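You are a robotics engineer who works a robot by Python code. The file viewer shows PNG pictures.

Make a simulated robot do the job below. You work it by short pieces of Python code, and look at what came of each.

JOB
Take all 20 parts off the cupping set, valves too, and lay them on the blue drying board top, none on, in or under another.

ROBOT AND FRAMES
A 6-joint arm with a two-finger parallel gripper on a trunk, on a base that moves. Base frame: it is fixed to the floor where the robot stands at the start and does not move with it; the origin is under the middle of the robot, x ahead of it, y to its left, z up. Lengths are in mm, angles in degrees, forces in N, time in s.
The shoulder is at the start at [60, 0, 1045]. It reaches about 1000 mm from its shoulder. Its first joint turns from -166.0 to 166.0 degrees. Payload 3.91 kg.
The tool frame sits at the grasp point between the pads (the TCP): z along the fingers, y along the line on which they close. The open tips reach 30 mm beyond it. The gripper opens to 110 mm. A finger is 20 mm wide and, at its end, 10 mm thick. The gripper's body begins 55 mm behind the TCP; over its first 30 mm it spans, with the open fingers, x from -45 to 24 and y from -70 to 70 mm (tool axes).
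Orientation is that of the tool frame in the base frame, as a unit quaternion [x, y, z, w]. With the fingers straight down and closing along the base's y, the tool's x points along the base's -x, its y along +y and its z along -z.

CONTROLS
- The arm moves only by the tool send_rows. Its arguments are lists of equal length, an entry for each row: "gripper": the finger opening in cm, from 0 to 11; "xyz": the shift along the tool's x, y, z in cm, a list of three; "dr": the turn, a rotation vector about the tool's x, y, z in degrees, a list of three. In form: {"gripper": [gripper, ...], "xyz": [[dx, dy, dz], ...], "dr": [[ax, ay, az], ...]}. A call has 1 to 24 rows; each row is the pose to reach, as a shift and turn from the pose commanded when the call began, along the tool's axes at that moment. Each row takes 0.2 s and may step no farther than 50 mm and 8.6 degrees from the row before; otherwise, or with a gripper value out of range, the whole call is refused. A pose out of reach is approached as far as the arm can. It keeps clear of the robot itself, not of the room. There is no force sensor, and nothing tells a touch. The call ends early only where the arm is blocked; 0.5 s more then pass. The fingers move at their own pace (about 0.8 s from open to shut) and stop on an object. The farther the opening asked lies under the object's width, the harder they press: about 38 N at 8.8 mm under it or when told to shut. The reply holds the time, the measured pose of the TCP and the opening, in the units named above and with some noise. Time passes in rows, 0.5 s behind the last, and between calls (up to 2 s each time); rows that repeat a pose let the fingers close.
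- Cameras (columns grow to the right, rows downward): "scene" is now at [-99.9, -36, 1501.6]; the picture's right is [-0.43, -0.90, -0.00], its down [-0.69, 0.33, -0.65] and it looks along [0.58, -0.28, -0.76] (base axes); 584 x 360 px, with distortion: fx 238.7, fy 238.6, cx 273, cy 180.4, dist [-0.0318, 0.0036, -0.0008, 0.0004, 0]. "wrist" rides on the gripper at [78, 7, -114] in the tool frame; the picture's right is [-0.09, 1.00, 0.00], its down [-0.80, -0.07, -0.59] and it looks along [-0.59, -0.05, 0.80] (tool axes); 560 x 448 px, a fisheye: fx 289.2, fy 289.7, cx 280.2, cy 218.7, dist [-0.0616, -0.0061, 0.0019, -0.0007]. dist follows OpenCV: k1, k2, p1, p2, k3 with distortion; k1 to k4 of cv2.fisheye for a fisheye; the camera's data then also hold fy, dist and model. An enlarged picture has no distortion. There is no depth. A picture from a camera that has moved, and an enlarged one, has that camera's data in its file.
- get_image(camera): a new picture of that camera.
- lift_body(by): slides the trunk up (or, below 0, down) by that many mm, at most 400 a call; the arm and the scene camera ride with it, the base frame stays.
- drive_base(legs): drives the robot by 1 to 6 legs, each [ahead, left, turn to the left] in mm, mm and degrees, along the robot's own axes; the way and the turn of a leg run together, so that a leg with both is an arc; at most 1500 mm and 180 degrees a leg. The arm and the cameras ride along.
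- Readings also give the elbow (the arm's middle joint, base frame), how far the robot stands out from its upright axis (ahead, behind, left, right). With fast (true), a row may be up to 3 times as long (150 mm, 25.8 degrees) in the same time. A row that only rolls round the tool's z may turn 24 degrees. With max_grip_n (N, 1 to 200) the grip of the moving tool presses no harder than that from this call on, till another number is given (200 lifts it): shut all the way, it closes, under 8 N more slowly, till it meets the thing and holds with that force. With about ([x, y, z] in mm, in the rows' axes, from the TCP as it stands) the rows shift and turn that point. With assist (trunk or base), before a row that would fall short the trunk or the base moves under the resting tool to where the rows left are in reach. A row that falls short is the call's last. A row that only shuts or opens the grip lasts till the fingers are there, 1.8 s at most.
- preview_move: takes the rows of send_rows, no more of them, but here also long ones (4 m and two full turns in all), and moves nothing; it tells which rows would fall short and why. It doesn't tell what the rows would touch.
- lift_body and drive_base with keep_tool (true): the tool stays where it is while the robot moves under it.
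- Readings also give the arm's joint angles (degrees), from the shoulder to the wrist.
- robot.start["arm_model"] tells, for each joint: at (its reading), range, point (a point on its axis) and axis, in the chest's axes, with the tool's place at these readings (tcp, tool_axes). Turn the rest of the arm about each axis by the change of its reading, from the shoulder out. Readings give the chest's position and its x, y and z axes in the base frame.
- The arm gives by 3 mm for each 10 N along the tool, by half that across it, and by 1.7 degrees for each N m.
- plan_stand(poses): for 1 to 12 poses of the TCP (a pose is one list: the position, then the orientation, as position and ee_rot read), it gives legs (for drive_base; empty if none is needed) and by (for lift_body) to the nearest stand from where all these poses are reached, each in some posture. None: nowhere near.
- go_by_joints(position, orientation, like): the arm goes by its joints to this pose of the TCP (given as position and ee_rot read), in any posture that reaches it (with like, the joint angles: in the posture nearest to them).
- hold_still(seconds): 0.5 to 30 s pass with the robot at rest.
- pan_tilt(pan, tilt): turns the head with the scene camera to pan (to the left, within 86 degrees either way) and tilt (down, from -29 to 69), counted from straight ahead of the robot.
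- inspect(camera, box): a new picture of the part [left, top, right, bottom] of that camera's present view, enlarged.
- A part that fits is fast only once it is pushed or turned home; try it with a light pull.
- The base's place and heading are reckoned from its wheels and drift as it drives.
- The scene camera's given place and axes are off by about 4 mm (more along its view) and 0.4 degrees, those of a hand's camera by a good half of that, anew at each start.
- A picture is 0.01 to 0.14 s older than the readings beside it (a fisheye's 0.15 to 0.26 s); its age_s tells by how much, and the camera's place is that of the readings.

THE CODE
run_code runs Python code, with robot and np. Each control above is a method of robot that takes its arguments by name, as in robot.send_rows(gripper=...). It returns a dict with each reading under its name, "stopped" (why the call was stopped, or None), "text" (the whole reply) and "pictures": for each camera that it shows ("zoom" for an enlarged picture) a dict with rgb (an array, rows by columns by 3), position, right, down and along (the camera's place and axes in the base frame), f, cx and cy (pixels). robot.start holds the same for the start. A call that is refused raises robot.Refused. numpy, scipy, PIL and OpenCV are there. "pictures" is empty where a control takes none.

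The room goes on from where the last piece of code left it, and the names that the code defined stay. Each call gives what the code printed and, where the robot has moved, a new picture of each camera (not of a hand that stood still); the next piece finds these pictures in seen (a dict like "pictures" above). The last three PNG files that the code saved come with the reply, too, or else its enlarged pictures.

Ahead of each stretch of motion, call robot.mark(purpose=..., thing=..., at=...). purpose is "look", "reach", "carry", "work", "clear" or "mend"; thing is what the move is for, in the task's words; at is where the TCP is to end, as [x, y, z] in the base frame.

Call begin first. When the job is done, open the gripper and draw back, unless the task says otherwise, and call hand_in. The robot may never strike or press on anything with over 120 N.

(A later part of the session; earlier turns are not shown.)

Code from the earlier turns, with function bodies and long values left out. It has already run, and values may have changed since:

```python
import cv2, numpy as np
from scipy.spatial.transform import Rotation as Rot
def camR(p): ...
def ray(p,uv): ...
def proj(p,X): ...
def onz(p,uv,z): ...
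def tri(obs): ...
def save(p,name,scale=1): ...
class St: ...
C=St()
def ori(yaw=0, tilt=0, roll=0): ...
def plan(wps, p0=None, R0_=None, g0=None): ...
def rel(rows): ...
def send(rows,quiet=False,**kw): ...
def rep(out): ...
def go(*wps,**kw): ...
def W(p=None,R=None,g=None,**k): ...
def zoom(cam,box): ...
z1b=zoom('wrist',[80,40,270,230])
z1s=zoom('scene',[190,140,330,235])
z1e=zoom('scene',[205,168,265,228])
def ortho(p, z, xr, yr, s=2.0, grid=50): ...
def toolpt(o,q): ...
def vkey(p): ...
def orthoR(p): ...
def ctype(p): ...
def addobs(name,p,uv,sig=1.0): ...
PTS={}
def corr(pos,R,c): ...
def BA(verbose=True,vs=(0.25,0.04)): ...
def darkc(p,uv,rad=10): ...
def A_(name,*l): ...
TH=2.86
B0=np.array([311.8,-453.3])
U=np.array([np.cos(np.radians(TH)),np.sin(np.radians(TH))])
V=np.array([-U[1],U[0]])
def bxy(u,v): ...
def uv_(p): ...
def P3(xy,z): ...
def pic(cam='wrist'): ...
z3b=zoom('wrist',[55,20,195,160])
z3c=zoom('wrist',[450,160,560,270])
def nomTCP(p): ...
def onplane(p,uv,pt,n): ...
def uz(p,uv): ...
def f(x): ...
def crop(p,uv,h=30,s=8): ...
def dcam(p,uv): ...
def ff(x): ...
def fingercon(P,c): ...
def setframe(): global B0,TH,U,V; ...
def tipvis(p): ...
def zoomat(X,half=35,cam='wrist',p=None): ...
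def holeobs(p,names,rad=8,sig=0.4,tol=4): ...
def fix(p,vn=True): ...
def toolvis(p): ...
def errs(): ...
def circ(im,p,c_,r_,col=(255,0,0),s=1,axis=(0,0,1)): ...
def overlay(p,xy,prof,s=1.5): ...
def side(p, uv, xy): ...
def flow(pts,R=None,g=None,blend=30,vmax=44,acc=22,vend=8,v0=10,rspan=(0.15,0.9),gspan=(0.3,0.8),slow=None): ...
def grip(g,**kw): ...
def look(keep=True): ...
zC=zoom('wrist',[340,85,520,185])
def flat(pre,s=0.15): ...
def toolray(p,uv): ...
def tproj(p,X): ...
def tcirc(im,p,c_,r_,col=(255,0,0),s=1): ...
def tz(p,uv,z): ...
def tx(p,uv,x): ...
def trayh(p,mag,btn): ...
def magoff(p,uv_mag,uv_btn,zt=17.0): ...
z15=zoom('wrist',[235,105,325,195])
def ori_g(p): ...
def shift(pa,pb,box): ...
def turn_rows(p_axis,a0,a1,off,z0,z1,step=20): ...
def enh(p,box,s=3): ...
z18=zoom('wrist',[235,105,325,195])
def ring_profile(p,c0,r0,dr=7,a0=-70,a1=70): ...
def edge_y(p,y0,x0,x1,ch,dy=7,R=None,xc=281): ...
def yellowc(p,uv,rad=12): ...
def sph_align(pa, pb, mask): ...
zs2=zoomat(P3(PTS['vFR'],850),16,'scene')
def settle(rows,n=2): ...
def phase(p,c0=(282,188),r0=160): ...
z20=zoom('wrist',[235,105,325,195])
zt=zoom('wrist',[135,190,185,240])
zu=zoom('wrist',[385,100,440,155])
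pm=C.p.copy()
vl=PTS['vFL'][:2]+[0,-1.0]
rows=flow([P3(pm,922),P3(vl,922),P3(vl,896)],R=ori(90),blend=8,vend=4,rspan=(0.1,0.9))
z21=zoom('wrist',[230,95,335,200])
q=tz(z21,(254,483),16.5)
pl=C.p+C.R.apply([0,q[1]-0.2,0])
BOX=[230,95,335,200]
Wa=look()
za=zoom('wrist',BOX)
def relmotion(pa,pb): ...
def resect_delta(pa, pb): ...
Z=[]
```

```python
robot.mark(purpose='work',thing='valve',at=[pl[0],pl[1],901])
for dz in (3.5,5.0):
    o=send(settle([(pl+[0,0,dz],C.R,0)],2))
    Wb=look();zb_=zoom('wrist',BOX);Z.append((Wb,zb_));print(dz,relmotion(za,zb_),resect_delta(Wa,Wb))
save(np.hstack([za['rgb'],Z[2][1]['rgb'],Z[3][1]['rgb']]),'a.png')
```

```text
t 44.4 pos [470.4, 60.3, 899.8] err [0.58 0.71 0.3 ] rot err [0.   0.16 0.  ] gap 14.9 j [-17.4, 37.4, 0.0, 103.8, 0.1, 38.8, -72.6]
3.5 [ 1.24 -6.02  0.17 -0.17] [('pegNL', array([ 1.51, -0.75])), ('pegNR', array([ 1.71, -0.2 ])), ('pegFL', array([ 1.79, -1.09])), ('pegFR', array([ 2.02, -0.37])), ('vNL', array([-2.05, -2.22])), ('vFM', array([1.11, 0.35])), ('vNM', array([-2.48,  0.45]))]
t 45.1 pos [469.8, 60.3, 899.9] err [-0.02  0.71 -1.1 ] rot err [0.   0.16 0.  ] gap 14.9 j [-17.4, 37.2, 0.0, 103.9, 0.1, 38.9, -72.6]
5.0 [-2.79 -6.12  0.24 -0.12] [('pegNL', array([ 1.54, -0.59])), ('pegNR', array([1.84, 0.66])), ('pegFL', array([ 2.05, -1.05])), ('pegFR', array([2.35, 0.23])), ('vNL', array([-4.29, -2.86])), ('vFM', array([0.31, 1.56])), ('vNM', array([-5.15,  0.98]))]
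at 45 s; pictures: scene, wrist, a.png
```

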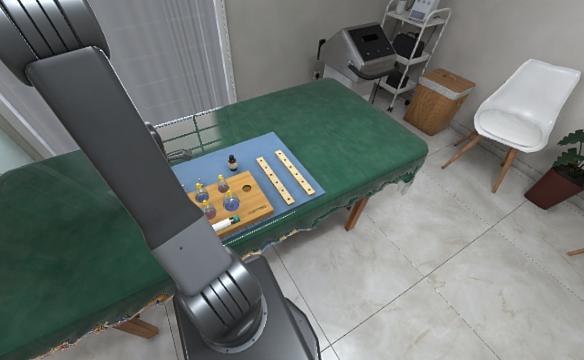

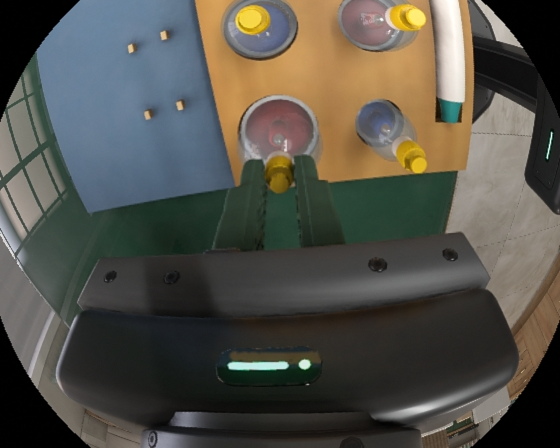

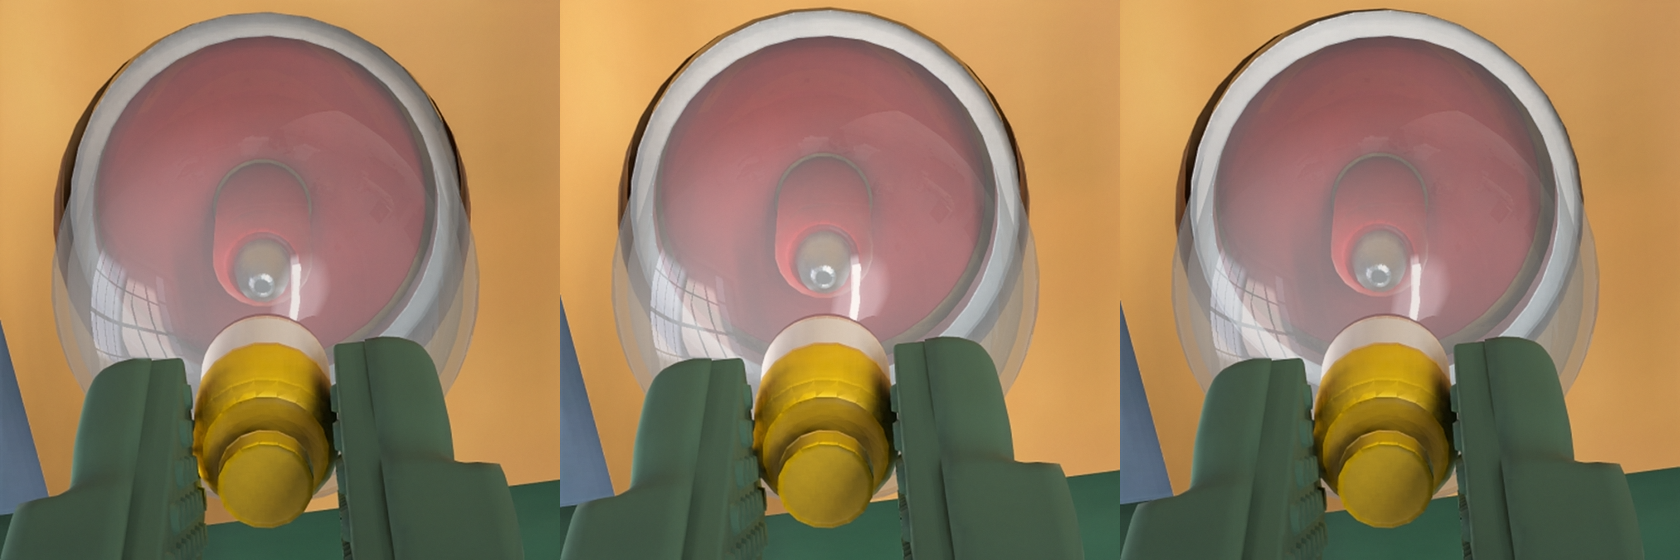

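```python
def prof_overlay(p,xy,R,zc,ztop,s=2):
    im=cv2.resize(p['rgb'],None,fx=s,fy=s,interpolation=cv2.INTER_CUBIC);q=fix(p)
    def dots(z,r_,col):
        a=np.linspace(0,2*np.pi,90);u=proj(q,P3(xy,z)+r_*np.c_[np.cos(a),np.sin(a),0*a])
        for k in u:
            x,y=int(round((k[0]+.5)*s-.5)),int(round((k[1]+.5)*s-.5))
            if 0<=x<im.shape[1] and 0<=y<im.shape[0]: im[y,x]=col
    for t in np.radians([0,15,30,45,60]): dots(zc+(ztop-zc)*np.sin(t),R*np.cos(t),(255,0,0))
    dots(808,R,(255,0,0));dots(853.5,7,(0,0,255));dots(861.5,7,(0,0,255));dots(861.5,7.5,(0,150,0));dots(872,7.5,(0,150,0))
    return im
save(prof_overlay(z3c,PTS['vFM'],22,832,854.5)[300:860,40:800],'a.png',1.6)
save(prof_overlay(zC,PTS['vFL'],28,830,854.5)[380:760,340:860],'b.png',2.2)
save(prof_overlay(zs2,PTS['vFR'],16.5,836,855)[180:660,460:820],'c.png',2)
```

```text
at 45 s; pictures: a.png, b.png, c.png
```

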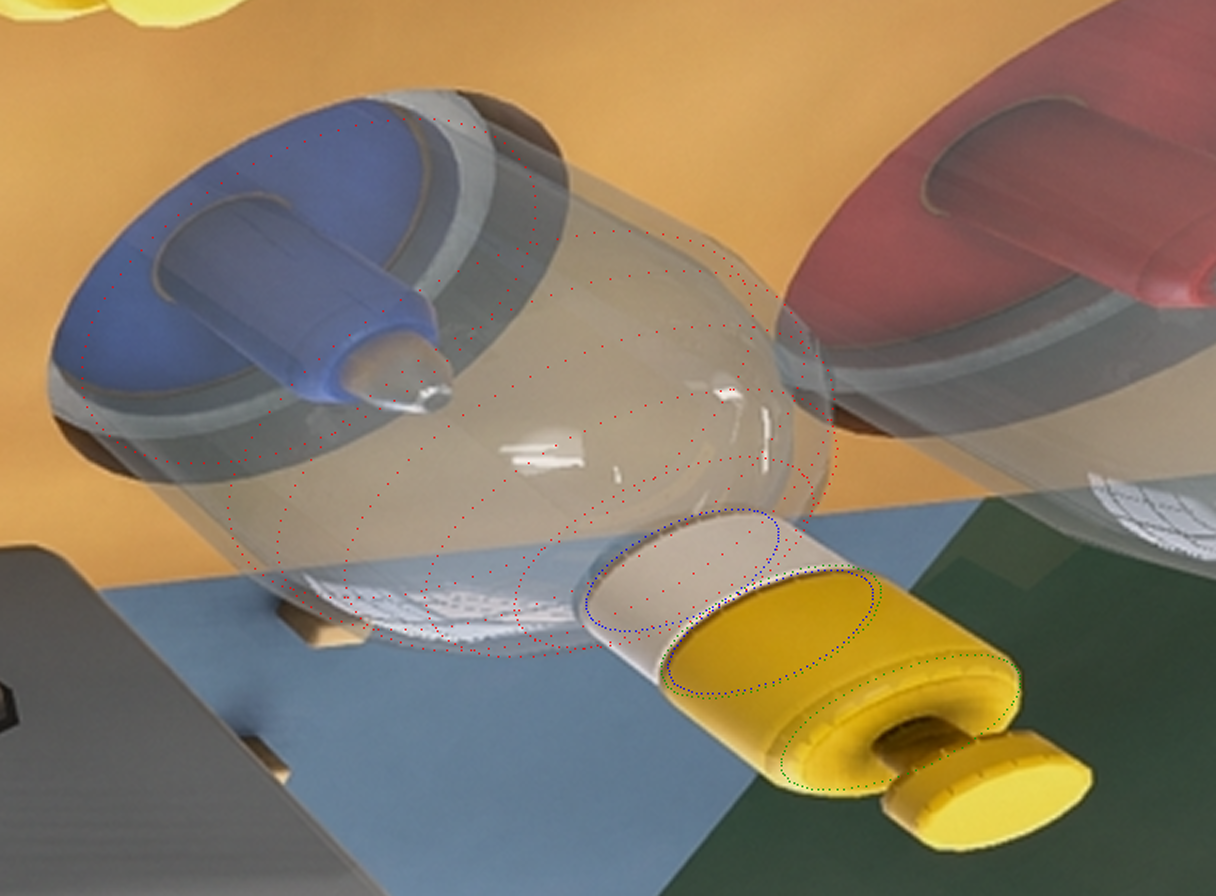

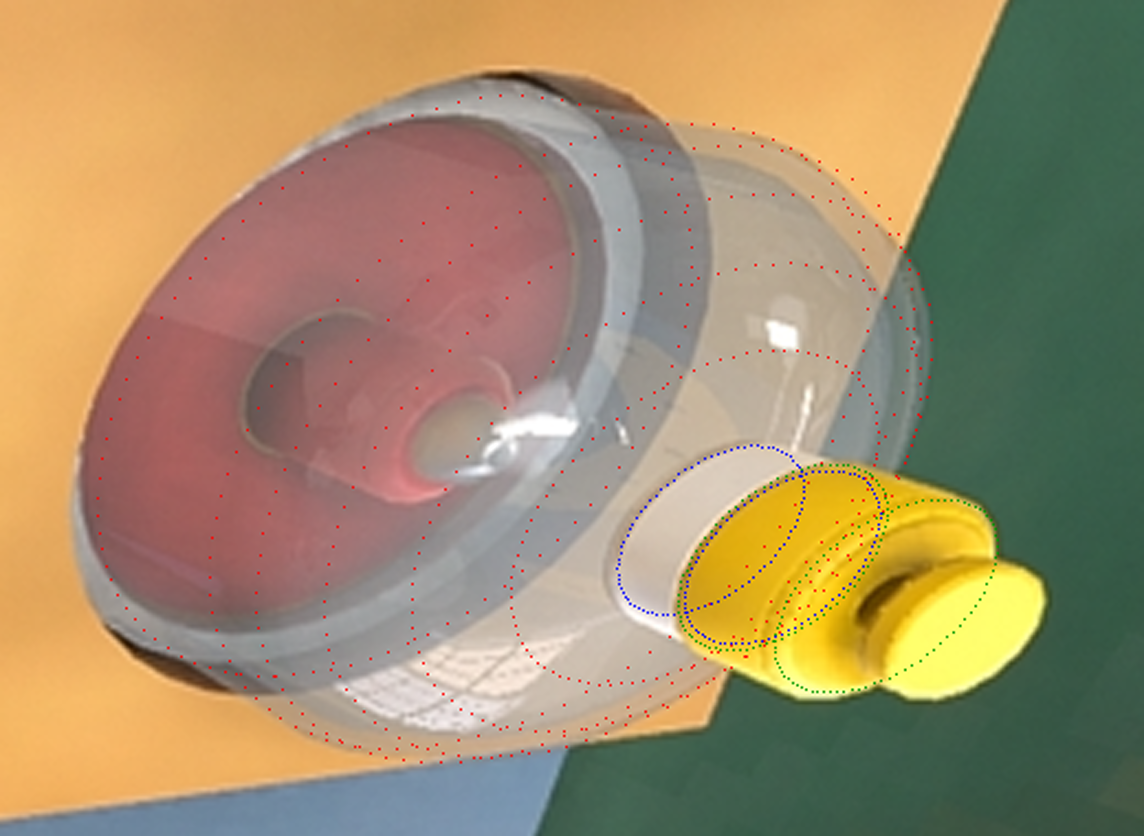

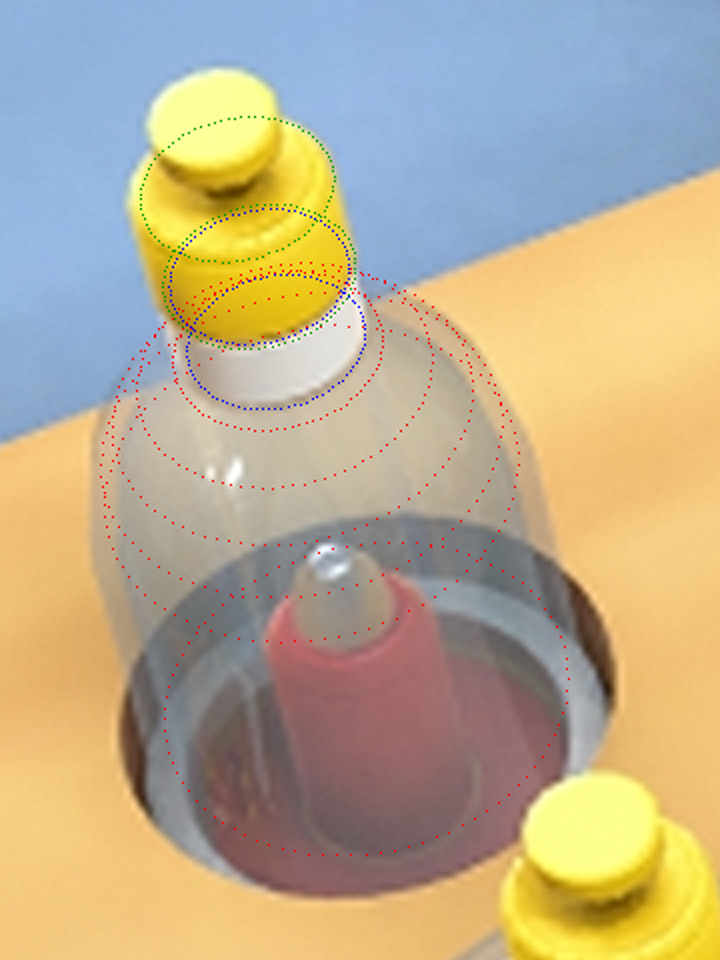

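```python
DOME={'FL':(28,830,854.5),'NR':(28,830,854.5),'FM':(22.5,832,854.7),'NM':(24.5,831,854.6),'FR':(18,835,855.3),'NL':(20,834,855)}
def domez(n,r_):
    R_,zc,zt=DOME[n];return np.where(r_<R_,zc+(zt-zc)*np.sqrt(np.clip(1-(r_/R_)**2,0,1)),-1e3)
def liftfun(n,th,xo,h):
    # valve grip centre sits at tool x=xo, h above the tip edge; height of that centre with the tip edge on the dome
    t=np.radians(th);s=np.linspace(-10,10,81)-xo
    X=s*np.cos(t)-h*np.sin(t);Zr=-h*np.cos(t)-s*np.sin(t)
    return (domez(n,np.hypot(X,7.7))-Zr).max()
for n in ('FL','FR'): print(n,[round(liftfun(n,th,-4,13.3)-liftfun(n,0,-4,13.3),1) for th in (0,5,10,15,20,25,30,35,40)],liftfun(n,0,-4,13.3))
robot.mark(purpose='mend',thing='valve',at=[pl[0],pl[1]-5,883.3])
go(W(pl,v=5),quiet=True);grip(1.95,quiet=True)
pg=P3(pl+C.R.apply([5.5,0,0]),883.3)
o=send(settle(plan([W(pg,v=5)])))
W22=look();z22=zoom('wrist',BOX)
o=grip(0,max_grip_n=12)
W23=look();z23=zoom('wrist',BOX)
```

```text
FL [np.float64(0.0), np.float64(0.2), np.float64(0.7), np.float64(1.5), np.float64(2.7), np.float64(3.8), np.float64(4.7), np.float64(5.4), np.float64(5.8)] 866.8553835407109
FR [np.float64(0.0), np.float64(0.1), np.float64(0.4), np.float64(1.0), np.float64(1.8), np.float64(2.9), np.float64(4.1), np.float64(5.1), np.float64(5.7)] 866.6488439353935
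t 47.6 pos [469.1, 54.6, 882.4] err [-0.72  0.51 -0.9 ] rot err [0.   0.32 0.  ] gap 19.7 j [-16.7, 39.5, 0.0, 104.3, 0.1, 36.2, -73.3]
t 48.8 pos [469.1, 54.3, 882.7] err [-0.72  0.21 -0.6 ] rot err [ 0.    0.16 -0.08] gap 15.0 j [-16.6, 39.5, 0.0, 104.2, 0.2, 36.5, -73.5]
at 49 s; pictures: scene, wrist, 177_zoom.png, 180_zoom.png
```

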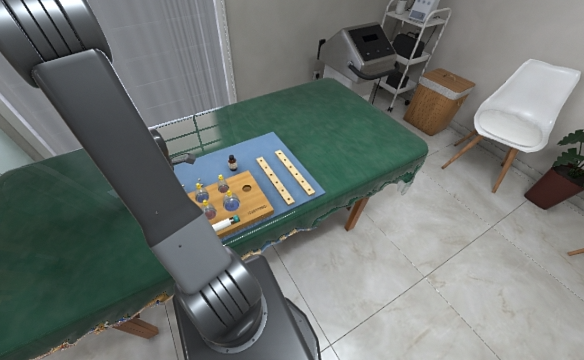

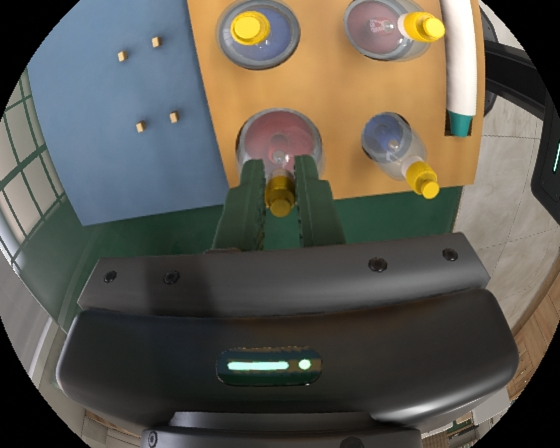

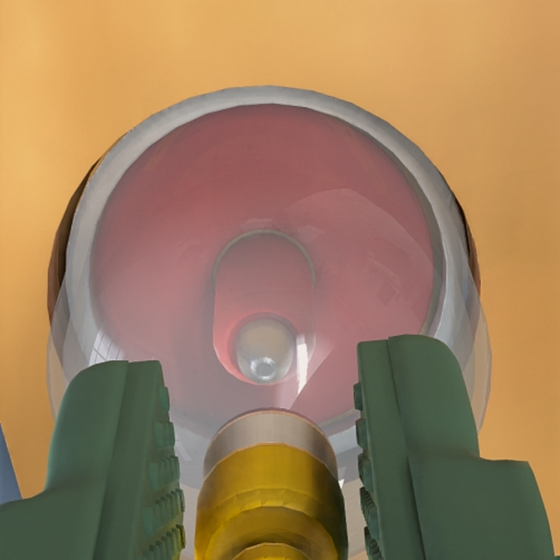

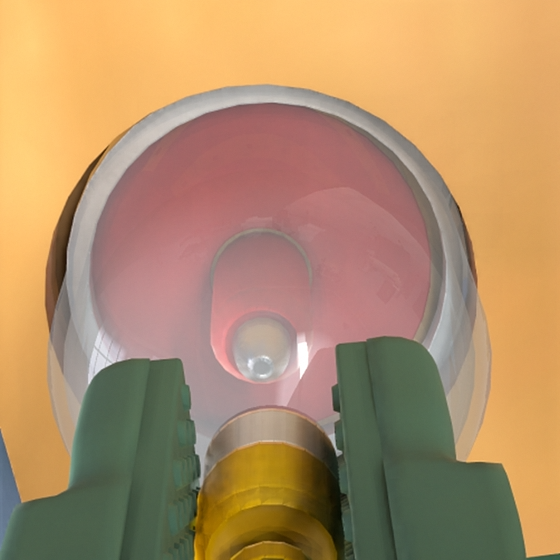

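```python
VB=[240,130,320,225]
z23b=zoom('wrist',VB)
def button_c(p):
    im=p['rgb'].astype(int);m=((im[...,0]-im[...,2]>70)&(im[...,1]-im[...,2]>55)&(im[...,0]-im[...,1]<45)).astype(np.uint8)
    return m
q=tz(W23,(281,207.5),3.7);print(q)
xo=q[0];h=13.3
gc=C.p+C.R.apply([xo,0,30-h]);print(gc)
def claw_rows(n,yaw,gc,xo,h,t0,t1,step=5,press=1.0):
    k=int(np.ceil(abs(t1-t0)/step));rows=[]
    for i in range(1,k+1):
        th=t0+(t1-t0)*i/k;R=ori(yaw,th);dz=liftfun(n,th,xo,h)-liftfun(n,0,xo,h)-press
        rows.append((gc+[0,0,dz]-R.apply([xo,0,30-h]),R,C.g))
    return rows
print(robot.preview_move(**rel(claw_rows('FL',90,gc,xo,h,0,40)))['text'])
rows=claw_rows('FL',90,gc,xo,h,0,15)
robot.mark(purpose='work',thing='valve',at=[float(k) for k in rows[-1][0]])
o=send(settle(rows))
W24=look();z24=zoom('wrist',VB);z24b=zoom('wrist',[220,110,345,235])
```

```text
[-4.13  0.13  3.7 ]
[469.82  58.22 866.6 ]
every row is in reach
t 49.8 pos [468.8, 49.3, 882.0] err [-1.02 -0.61 -0.21] rot err [-0.14  0.09 -0.07] gap 15.1 j [-8.0, 39.6, 0.0, 101.3, 23.5, 39.4, -100.2]
at 50 s; pictures: scene, wrist, 182_zoom.png, 186_zoom.png, 187_zoom.png
```

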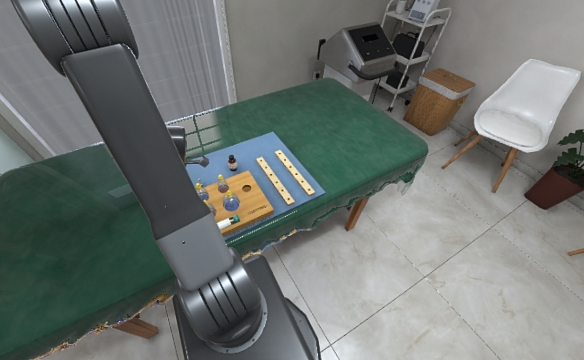

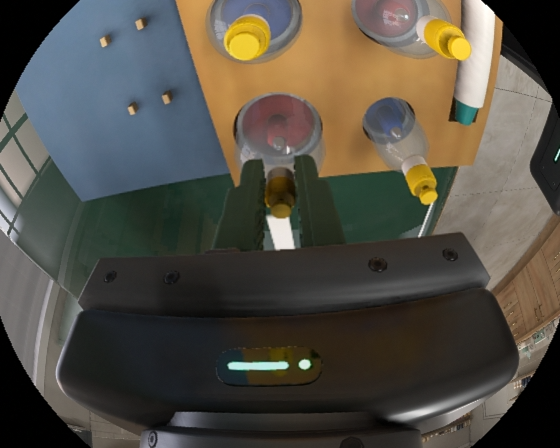

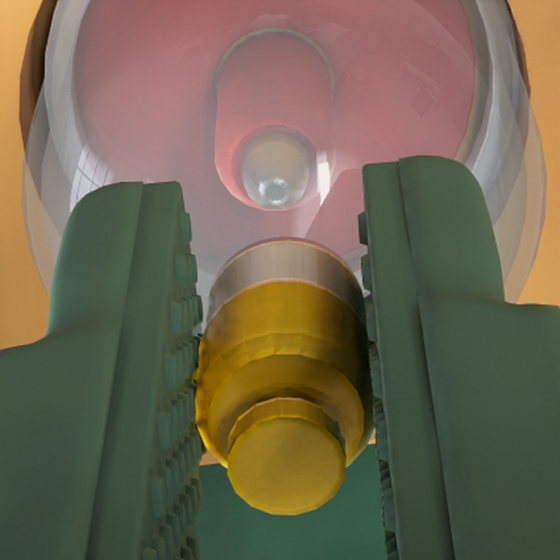

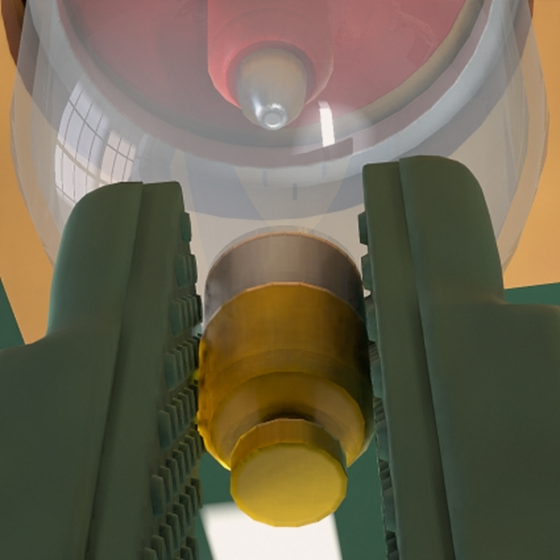

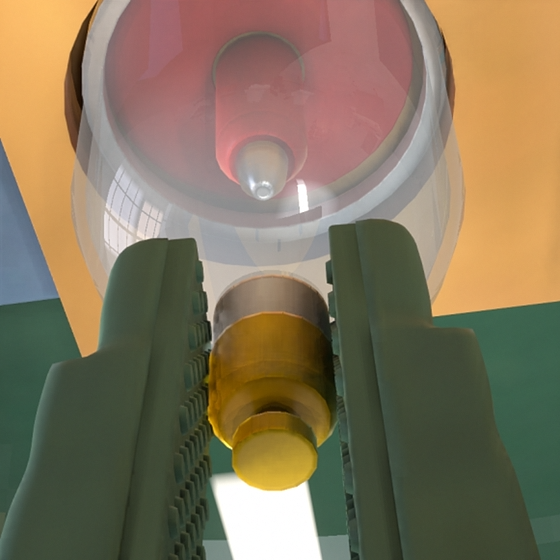

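```python
rows=claw_rows('FL',90,gc,xo,h,15,30,press=1.5)
robot.mark(purpose='work',thing='valve',at=[float(k) for k in rows[-1][0]])
o=send(settle(rows))
W25=look();z25=zoom('wrist',VB);z25b=zoom('wrist',[210,75,355,235])
```

```text
t 50.9 pos [470.2, 46.4, 882.0] err [ 0.38  0.1  -0.27] rot err [-0.26 -0.06 -0.1 ] gap 15.0 j [1.0, 42.1, 0.0, 98.2, 41.6, 48.4, -121.5]
at 51 s; pictures: scene, wrist, 191_zoom.png, 192_zoom.png
```

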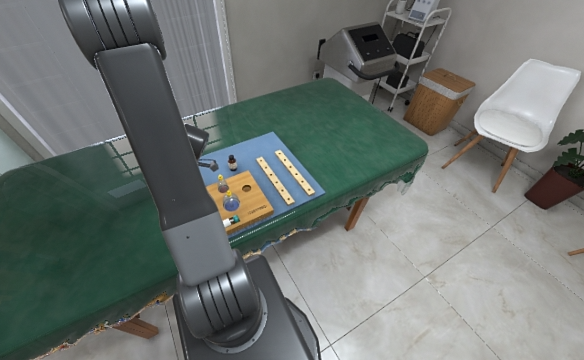

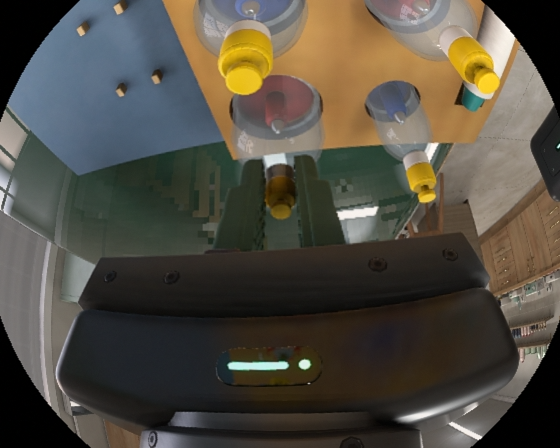

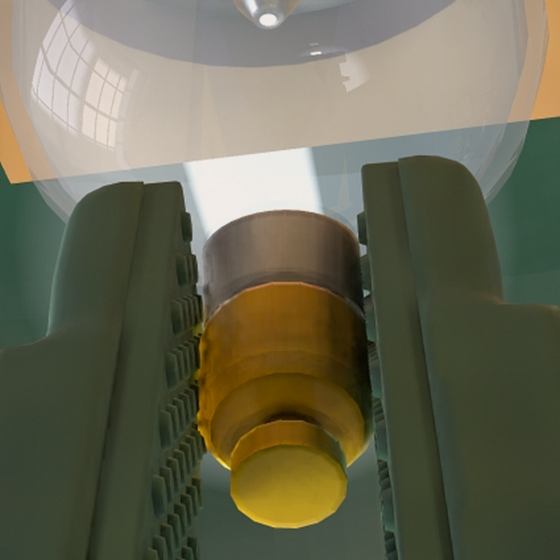

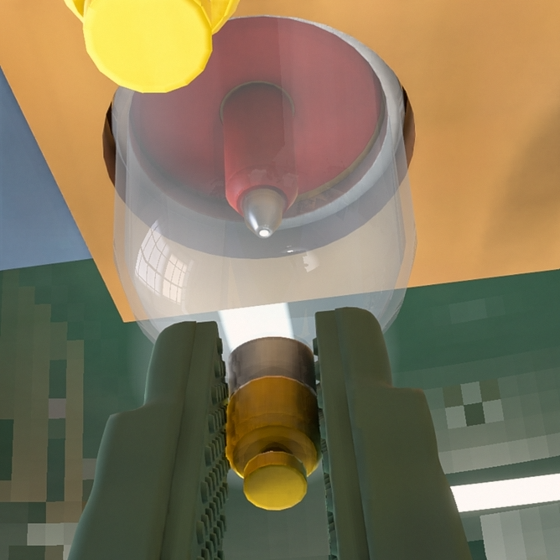

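```python
zj=zoom('wrist',[258,158,302,202])
def gam(p,g=0.6): return (255*(p['rgb']/255.)**g).astype(np.uint8)
save(np.hstack([gam(zj),cv2.resize(gam(z24)[190:400,180:390],(560,560),interpolation=cv2.INTER_CUBIC)]),'a.png')
zj2=zoomat(P3(PTS['vFL'],865),14,'scene')
save(zj2,'b.png')
```

```text
at 51 s; pictures: a.png, b.png
```

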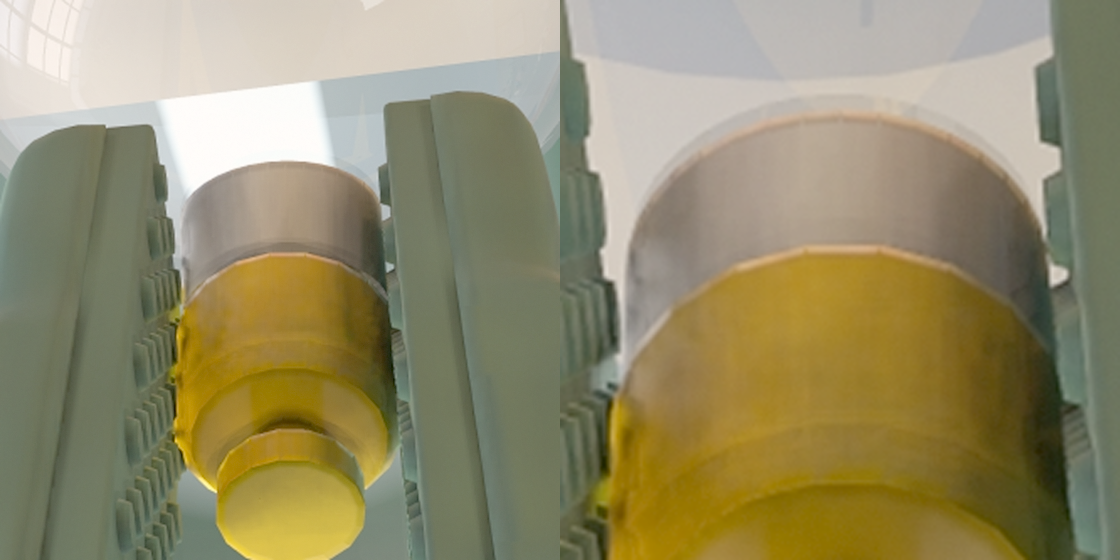

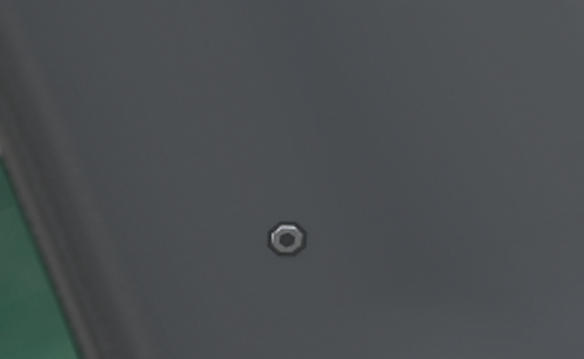

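```python
def pose_gc(yaw,th,gcp): 
    R=ori(yaw,th);return (np.array(gcp,float)-R.apply([xo,0,30-h]),R,C.g)
rows=[pose_gc(90,th,gc+[0,0,dz]) for th,dz in ((27,5.5),(23,9),(19,14),(16,21))]
robot.mark(purpose='work',thing='valve',at=[float(k) for k in rows[-1][0]])
o=send(settle(rows))
W26=look();z26=zoom('wrist',VB);z26b=zoom('wrist',[210,75,355,235])
save(gam(z26),'a.png');save(z26b,'b.png')
```

```text
t 52.2 pos [467.8, 49.7, 901.7] err [-2.02  0.05 -0.81] rot err [ 0.34  0.1  -0.15] gap 15.0 j [-7.3, 37.1, 0.0, 100.8, 24.1, 42.6, -100.4]
at 52 s; pictures: scene, wrist, a.png, b.png
```

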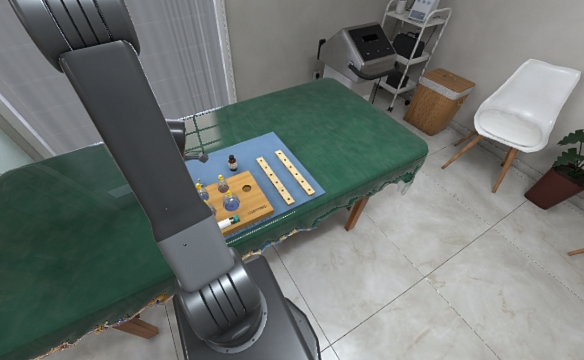

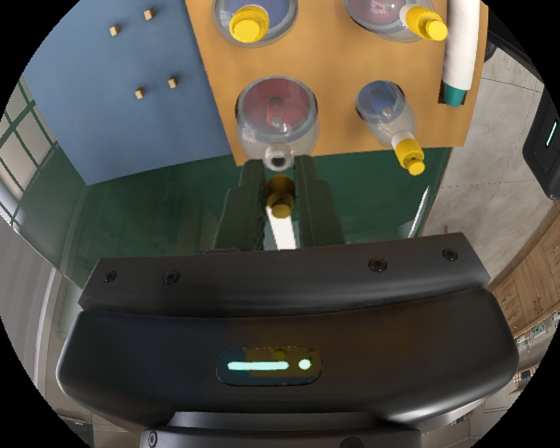

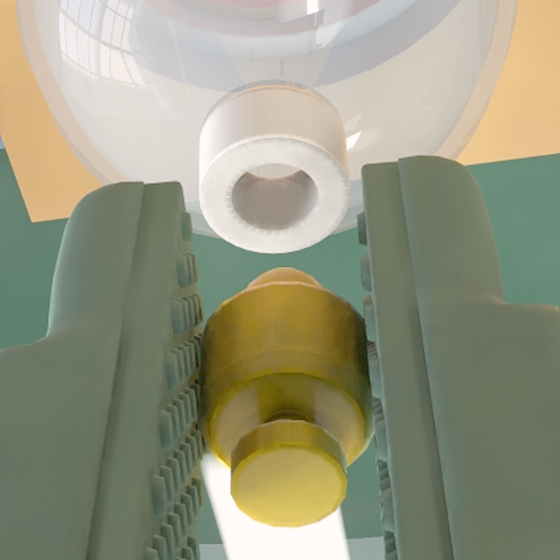

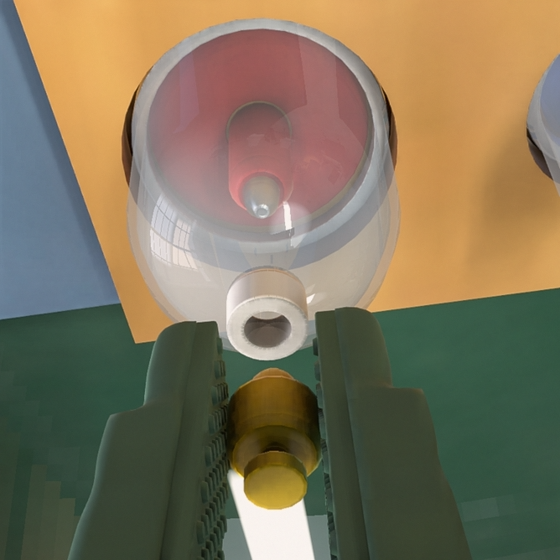

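```python
ZS=PTS['hL0'][2]
for p,top,bot in ((z3b,(327.5,311),(347,318)),(z3b,(141,354),(174,358)),(z1b,(310,201),(316,204))):
    X=onz(fix(p),top,ZS);print(X,uv_(X),side(p,bot,X))
X=PTS['trayNR'];print('tray',side(z1e,(523,275),X),side(z1s,(344,279),X))
print('strip corners',[uv_(onz(fix(z3b),k,ZS)) for k in ((267,324),(89,365))])
def tring(im,p,c_,axis,r_,col,s=1):
    a=np.linspace(0,2*np.pi,70);axis=np.array(axis,float);e1=np.array([0,1.,0]);e2=np.cross(axis,e1)
    u=tproj(p,np.array(c_)+r_*(np.outer(np.cos(a),e1)+np.outer(np.sin(a),e2)))
    for k in u: cv2.circle(im,(int(round((k[0]+.5)*s-.5)),int(round((k[1]+.5)*s-.5))),1,col,-1)
def valve_ov(p,x,z,th,y=0.1,s=1.5):
    im=cv2.resize(gam(p),None,fx=s,fy=s,interpolation=cv2.INTER_CUBIC);ax=np.array([np.sin(np.radians(th)),0,np.cos(np.radians(th))]);c0=np.array([x,y,z])
    for s_,r_,col in ((-12.9,4.9,(255,0,0)),(-5.0,7.6,(0,0,255)),(5.1,7.5,(0,0,255)),(13.2,3.2,(255,0,255)),(11,4,(255,0,255))): tring(im,p,c0+ax*s_,ax,r_,col,s)
    return im[300:830,230:630]
save(np.hstack([valve_ov(z23b,-4.1,16.7,0),valve_ov(z26,-4.1,16.7,14),valve_ov(z26,-4.1,16.7,10)]),'a.png')
```

```text
[ 323.23 -292.72  789.3 ] [ 14.96 159.33] [  0.2 778.8]
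[ 328.   -383.11  789.3 ] [14.86 68.82] [  0.1 777.7]
[ 322.91 -291.83  789.3 ] [ 14.69 160.24] [  2.2 781.9]
tray [  0.3 777.4] [  0.2 777.5]
strip corners [array([ 14.68, 131.43]), array([14.56, 41.88])]
at 52 s; pictures: a.png
```

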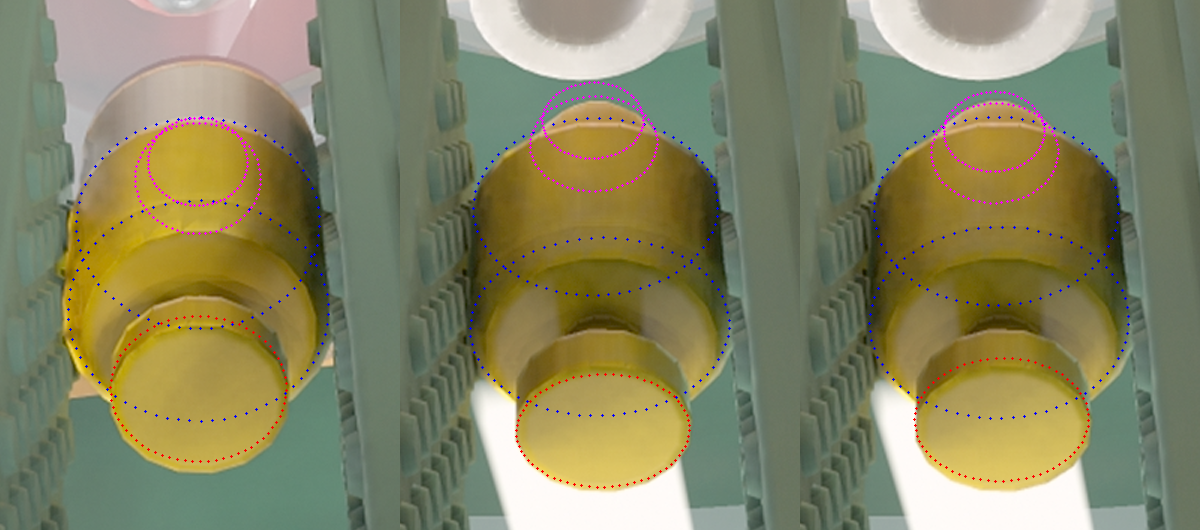

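```python
ZB=778.1
def flowpt(pts,off,R=None,**k):
    # path of the tool point off (tool axes); returns TCP rows
    keep=C.p.copy();C.p=keep+C.R.apply(off)
    try: rows=flow(pts,R=R,**k)
    finally: C.p=keep
    return [(p-R_.apply(off),R_,g) for p,R_,g in rows]
def check(rows):
    p,R=C.p,C.R;m=0;a=0
    for q,Q,_ in rows: m=max(m,np.linalg.norm(q-p));a=max(a,np.degrees((R.inv()*Q).magnitude()));p,R=q,Q
    return len(rows),round(m,1),round(a,1)
offv=np.array([xo,0,30-h]);Rl=ori(TH,-45)
depth=-(Rl.apply(np.array([-10,0,30.])-offv))[2];tgt=P3(bxy(245,100),ZB+1.0+depth);print(depth,tgt)
cur=C.p+C.R.apply(offv)
rows=flowpt([P3(cur,918),P3(bxy(225,130),905),P3(tgt,825),tgt],offv,R=Rl,blend=25,vmax=40,vend=4,rspan=(0.05,0.85));print(check(rows))
print(robot.preview_move(**rel(rows))['text'])
for r_ in rows: print(r_[0]+r_[1].apply(offv),end=' ')
robot.mark(purpose='carry',thing='valve',at=[float(k) for k in rows[-1][0]])
o=send(settle(rows))
W27=look();z27=zoom('wrist',VB);z27s=zoomat(tgt,22,'scene')
```

```text
13.5539875495764 [ 556.13 -339.59  792.65]
(17, np.float64(32.2), np.float64(8.0))
every row is in reach
[470.35  55.24 907.23] [475.2   27.58 916.92] [480.66  -3.58 915.82] [486.13 -34.74 914.72] [491.6  -65.9  913.63] [497.06 -97.06 912.53] [ 502.53 -128.22  911.43] [ 508.   -159.38  910.33] [ 513.46 -190.54  909.23] [ 518.93 -221.7   908.14] [ 524.4  -252.86  907.04] [ 529.86 -284.02  905.94] [ 536.85 -311.75  894.81] [ 544.77 -324.39  867.1 ] [ 552.3  -334.47  838.07] [ 556.01 -339.43  806.92] [ 556.13 -339.59  792.65] t 56.1 pos [563.9, -340.3, 808.1] err [-1.1  -1.19  0.72] rot err [0.19 0.08 0.06] gap 15.0 j [22.2, 82.8, 0.0, 35.0, -18.0, 103.5, -23.0]
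at 56 s; pictures: scene, wrist, 205_zoom.png, 207_zoom.png
```

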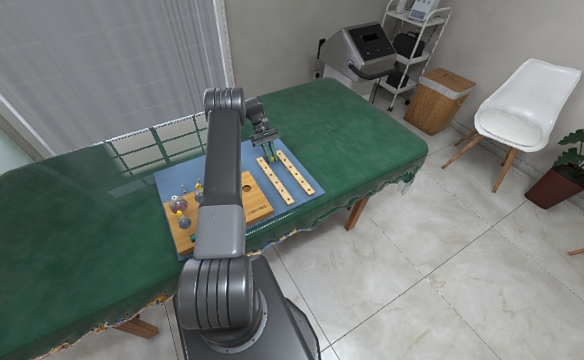

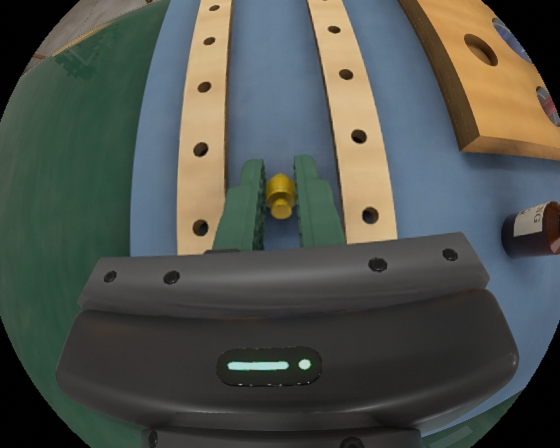

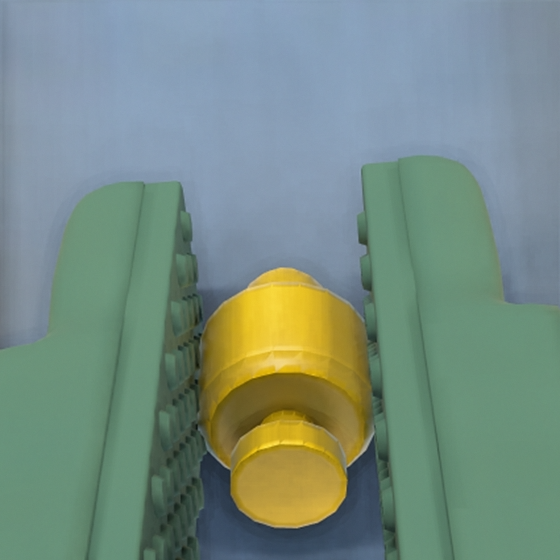

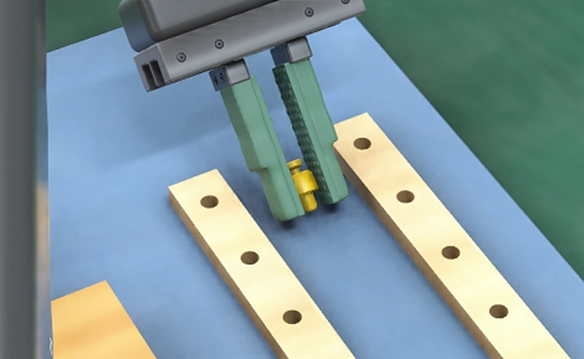

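```python
robot.mark(purpose='clear',thing='valve',at=[float(k) for k in C.p])
o=send([(C.p.copy(),C.R,1.9)]*3)
W28=look();z28=zoom('wrist',VB);z28s=zoomat(tgt,22,'scene')
```

```text
t 57.7 pos [564.4, -340.2, 808.1] err [-0.6  -1.09  0.72] rot err [ 0.23 -0.07  0.17] gap 19.1 j [22.2, 82.9, 0.0, 34.9, -18.0, 103.7, -23.1]
at 58 s; pictures: scene, wrist, 211_zoom.png, 213_zoom.png
```

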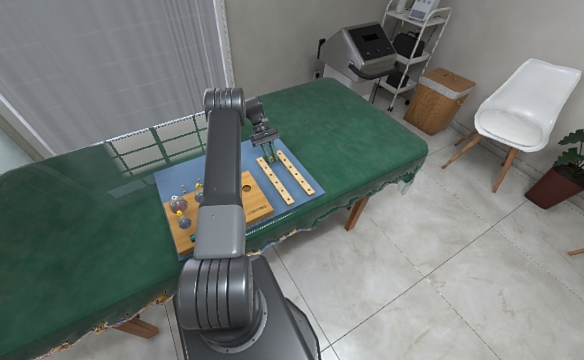

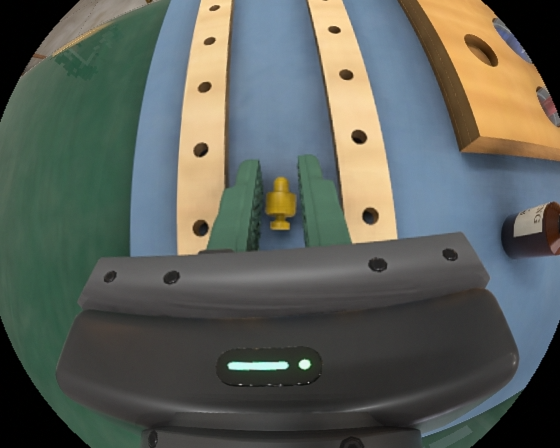

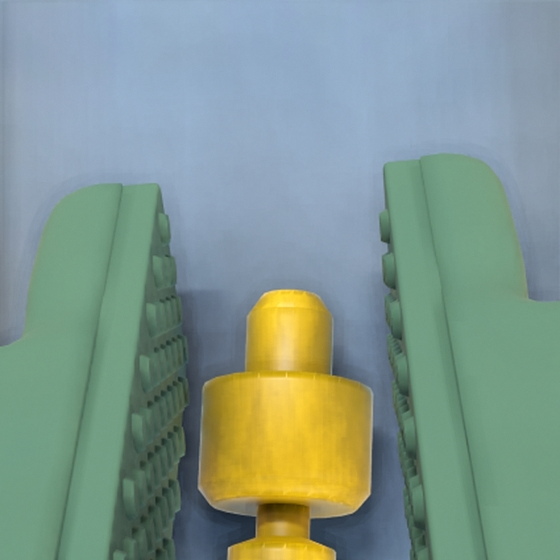

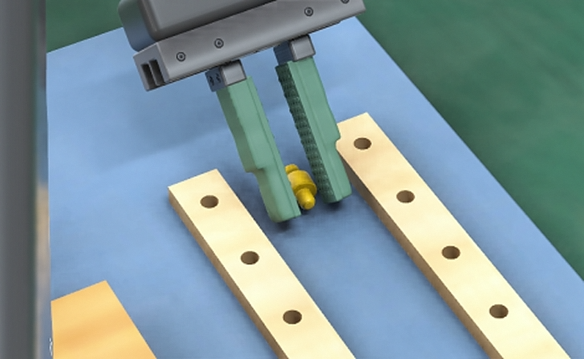

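```python
def boxpts(x,y,z,st=8):
    g=[np.linspace(a,b_,max(2,int(abs(b_-a)/st)+1)) for a,b_ in (x,y,z)]
    G=np.stack(np.meshgrid(*g,indexing='ij'),-1).reshape(-1,3)
    m=np.zeros(len(G),bool)
    for i,(a,b_) in enumerate((x,y,z)): m|=np.isclose(G[:,i],a)|np.isclose(G[:,i],b_)
    return G[m]
BODY=np.vstack([boxpts((-45,24),(-72,72),(-85,-55)),boxpts((-48,32),(-82,82),(-130,-85)),boxpts((58,102),(-15,29),(-140,-95)),boxpts((25,80),(-5,19),(-160,-125)),boxpts((-48,48),(-48,48),(-260,-130),14)])
def toolcloud(g):
    a=g/2;F=np.vstack([boxpts((-10,10),(a,a+10),(10,30),5),boxpts((-11,11),(a,a+16),(-55,10),5)]);return np.vstack([F,F*[1,-1,1]]),BODY
OB={}
def ob_cyl(n,xy,r_,z0,z1): OB[n]=('c',np.array(xy[:2],float),r_,z0,z1)
def ob_box(n,u,v,z1): OB[n]=('b',u,v,700,z1)
def ob_cup(n,xy,z0,top): OB[n]=('cup',np.array(xy[:2],float),n[-2:],z0,top)
def sdf(o,X):
    if o[0]=='c':
        d=np.c_[np.linalg.norm(X[:,:2]-o[1],axis=1)-o[2],np.maximum(o[3]-X[:,2],X[:,2]-o[4])]
    elif o[0]=='b':
        uu=(X[:,:2]-B0)@U;vv=(X[:,:2]-B0)@V
        d=np.c_[np.maximum(o[1][0]-uu,uu-o[1][1]),np.maximum(o[2][0]-vv,vv-o[2][1]),X[:,2]-o[4]]
    else:
        R_,zc,zt=DOME[o[2]];r_=np.linalg.norm(X[:,:2]-o[1],axis=1);z=X[:,2]-o[3]
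        a=np.where(z<zc,r_-R_-1,(np.hypot(r_/R_,(z-zc)/(zt-zc))-1)*min(R_,zt-zc))
        d=np.c_[r_-7.7,z-o[4]];b_=np.linalg.norm(np.maximum(d,0),axis=1)+np.minimum(d.max(1),0)
        return np.minimum(a,b_)
    return np.linalg.norm(np.maximum(d,0),axis=1)+np.minimum(d.max(1),0)
def clear(rows,skip=(),held=None,lim=12,gap=None):
    p,R,g=C.p,C.R,C.g;res={}
    for i,(q,Q,gg) in enumerate(rows):
        rv=(R.inv()*Q).as_rotvec()
        for t in (0.33,0.66,1):
            pp=p+(q-p)*t;RR=R*Rot.from_rotvec(rv*t);F,Bd=toolcloud(gap or max(g,gg)*10)
            for nm,cl in (('finger',F),('body',Bd))+((('held',held),) if held is not None else ()):
                X=pp+RR.apply(cl)
                for n,o_ in OB.items():
                    if n in skip and nm!='body': continue
                    d=sdf(o_,X).min()
                    if d<lim and d<res.get((n,nm),(1e9,))[0]: res[(n,nm)]=(round(float(d),1),i)
        p,R,g=q,Q,gg
    return res
ob_box('board',(-5,420),(-5,565),ZB);ob_box('tray',(10,222),(221,552),807.4);ob_box('stripL',(15,281),(131,160),789.3);ob_box('stripR',(15,281),(41,70),789.3)
ob_box('pump',(24,50),(340,505),825);ob_cyl('bottle',[584,-176],16.5,778,851)
CUPS={n:PTS['v'+n][:2].copy() for n in DOME}
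for n in DOME: ob_cup('cup'+n,CUPS[n],0,880 if n!='FL' else 861.5)
ob_cyl('valve0',bxy(247,100),14,778,793)
from scipy.optimize import brentq
ZG=866.6
def claw_setup(n,th0=20,xo_=5,clr=1.0):
    h_=brentq(lambda hh:liftfun(n,th0,-xo_,hh)-(ZG-clr),4,16);return h_
def vpose(yaw,th,pt,off,g): 
    R=ori(yaw,th);return (np.array(pt,float)-R.apply(off),R,g)
for n in DOME:
    h_=claw_setup(n);print(n,round(h_,1),[round(liftfun(n,th,-5,h_)-ZG,1) for th in (20,25,30,35,40,45)])
def reach_valve(n,th0=20,via=()):
    h_=claw_setup(n,th0);off=np.array([5.,0,30-h_]);cur=C.p+C.R.apply(off);t=P3(CUPS[n]+[0,-0.8],ZG)
    rows=flowpt([P3(cur,835)]+list(via)+[P3(t,912),t],off,R=ori(TH,-th0),g=2.4,blend=[20]+[30]*len(via)+[16],vmax=44,vend=4,rspan=(0.1,0.85),gspan=(0.05,1))
    return rows,off,t
rows,offv,gc=reach_valve('FR',via=[P3(bxy(200,220),912)])
print(check(rows),clear(rows))
```

```text
FL 9.5 [np.float64(-1.0), np.float64(0.3), np.float64(1.5), np.float64(2.5), np.float64(3.4), np.float64(4.0)]
NR 9.5 [np.float64(-1.0), np.float64(0.3), np.float64(1.5), np.float64(2.5), np.float64(3.4), np.float64(4.0)]
FM 10.3 [np.float64(-1.0), np.float64(0.2), np.float64(1.6), np.float64(2.7), np.float64(3.7), np.float64(4.3)]
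NM 10.0 [np.float64(-1.0), np.float64(0.3), np.float64(1.6), np.float64(2.7), np.float64(3.6), np.float64(4.2)]
FR 10.6 [np.float64(-1.0), np.float64(-0.0), np.float64(1.3), np.float64(2.7), np.float64(3.8), np.float64(4.5)]
NL 10.4 [np.float64(-1.0), np.float64(0.1), np.float64(1.5), np.float64(2.8), np.float64(3.7), np.float64(4.5)]
(10, np.float64(40.9), np.float64(3.9)) {('board', 'finger'): (7.0, 0), ('stripL', 'finger'): (9.0, 0), ('stripR', 'finger'): (8.0, 0), ('valve0', 'finger'): (-1.4, 0), ('cupFR', 'finger'): (1.4, 8)}
at 58 s; pictures: none, as the robot has not moved
```

```python
def run(rows,purpose,thing,n=0,**kw):
    robot.mark(purpose=purpose,thing=thing,at=[round(float(k),1) for k in rows[-1][0]])
    return send(settle(rows,n) if n else rows,**kw)
o=run(rows,'reach','valve',2)
Wc=look();zc=zoom('wrist',[230,130,335,235]);zcs=zoomat(gc,20,'scene')
zv0=zoomat(P3(bxy(245,100),785),20,'scene')
print(tproj(zc,C.R.inv().apply(gc+[0,0.8,12.9]-C.p)))
```

```text
t 60.6 pos [487.2, -103.9, 882.4] err [-1.75 -0.25 -0.69] rot err [-0.2   0.16 -0.25] gap 23.9 j [4.0, 48.3, 0.0, 88.0, -2.7, 63.6, -5.2]
[264.87 271.67]
at 61 s; pictures: scene, wrist, 217_zoom.png, 219_zoom.png, 221_zoom.png
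```

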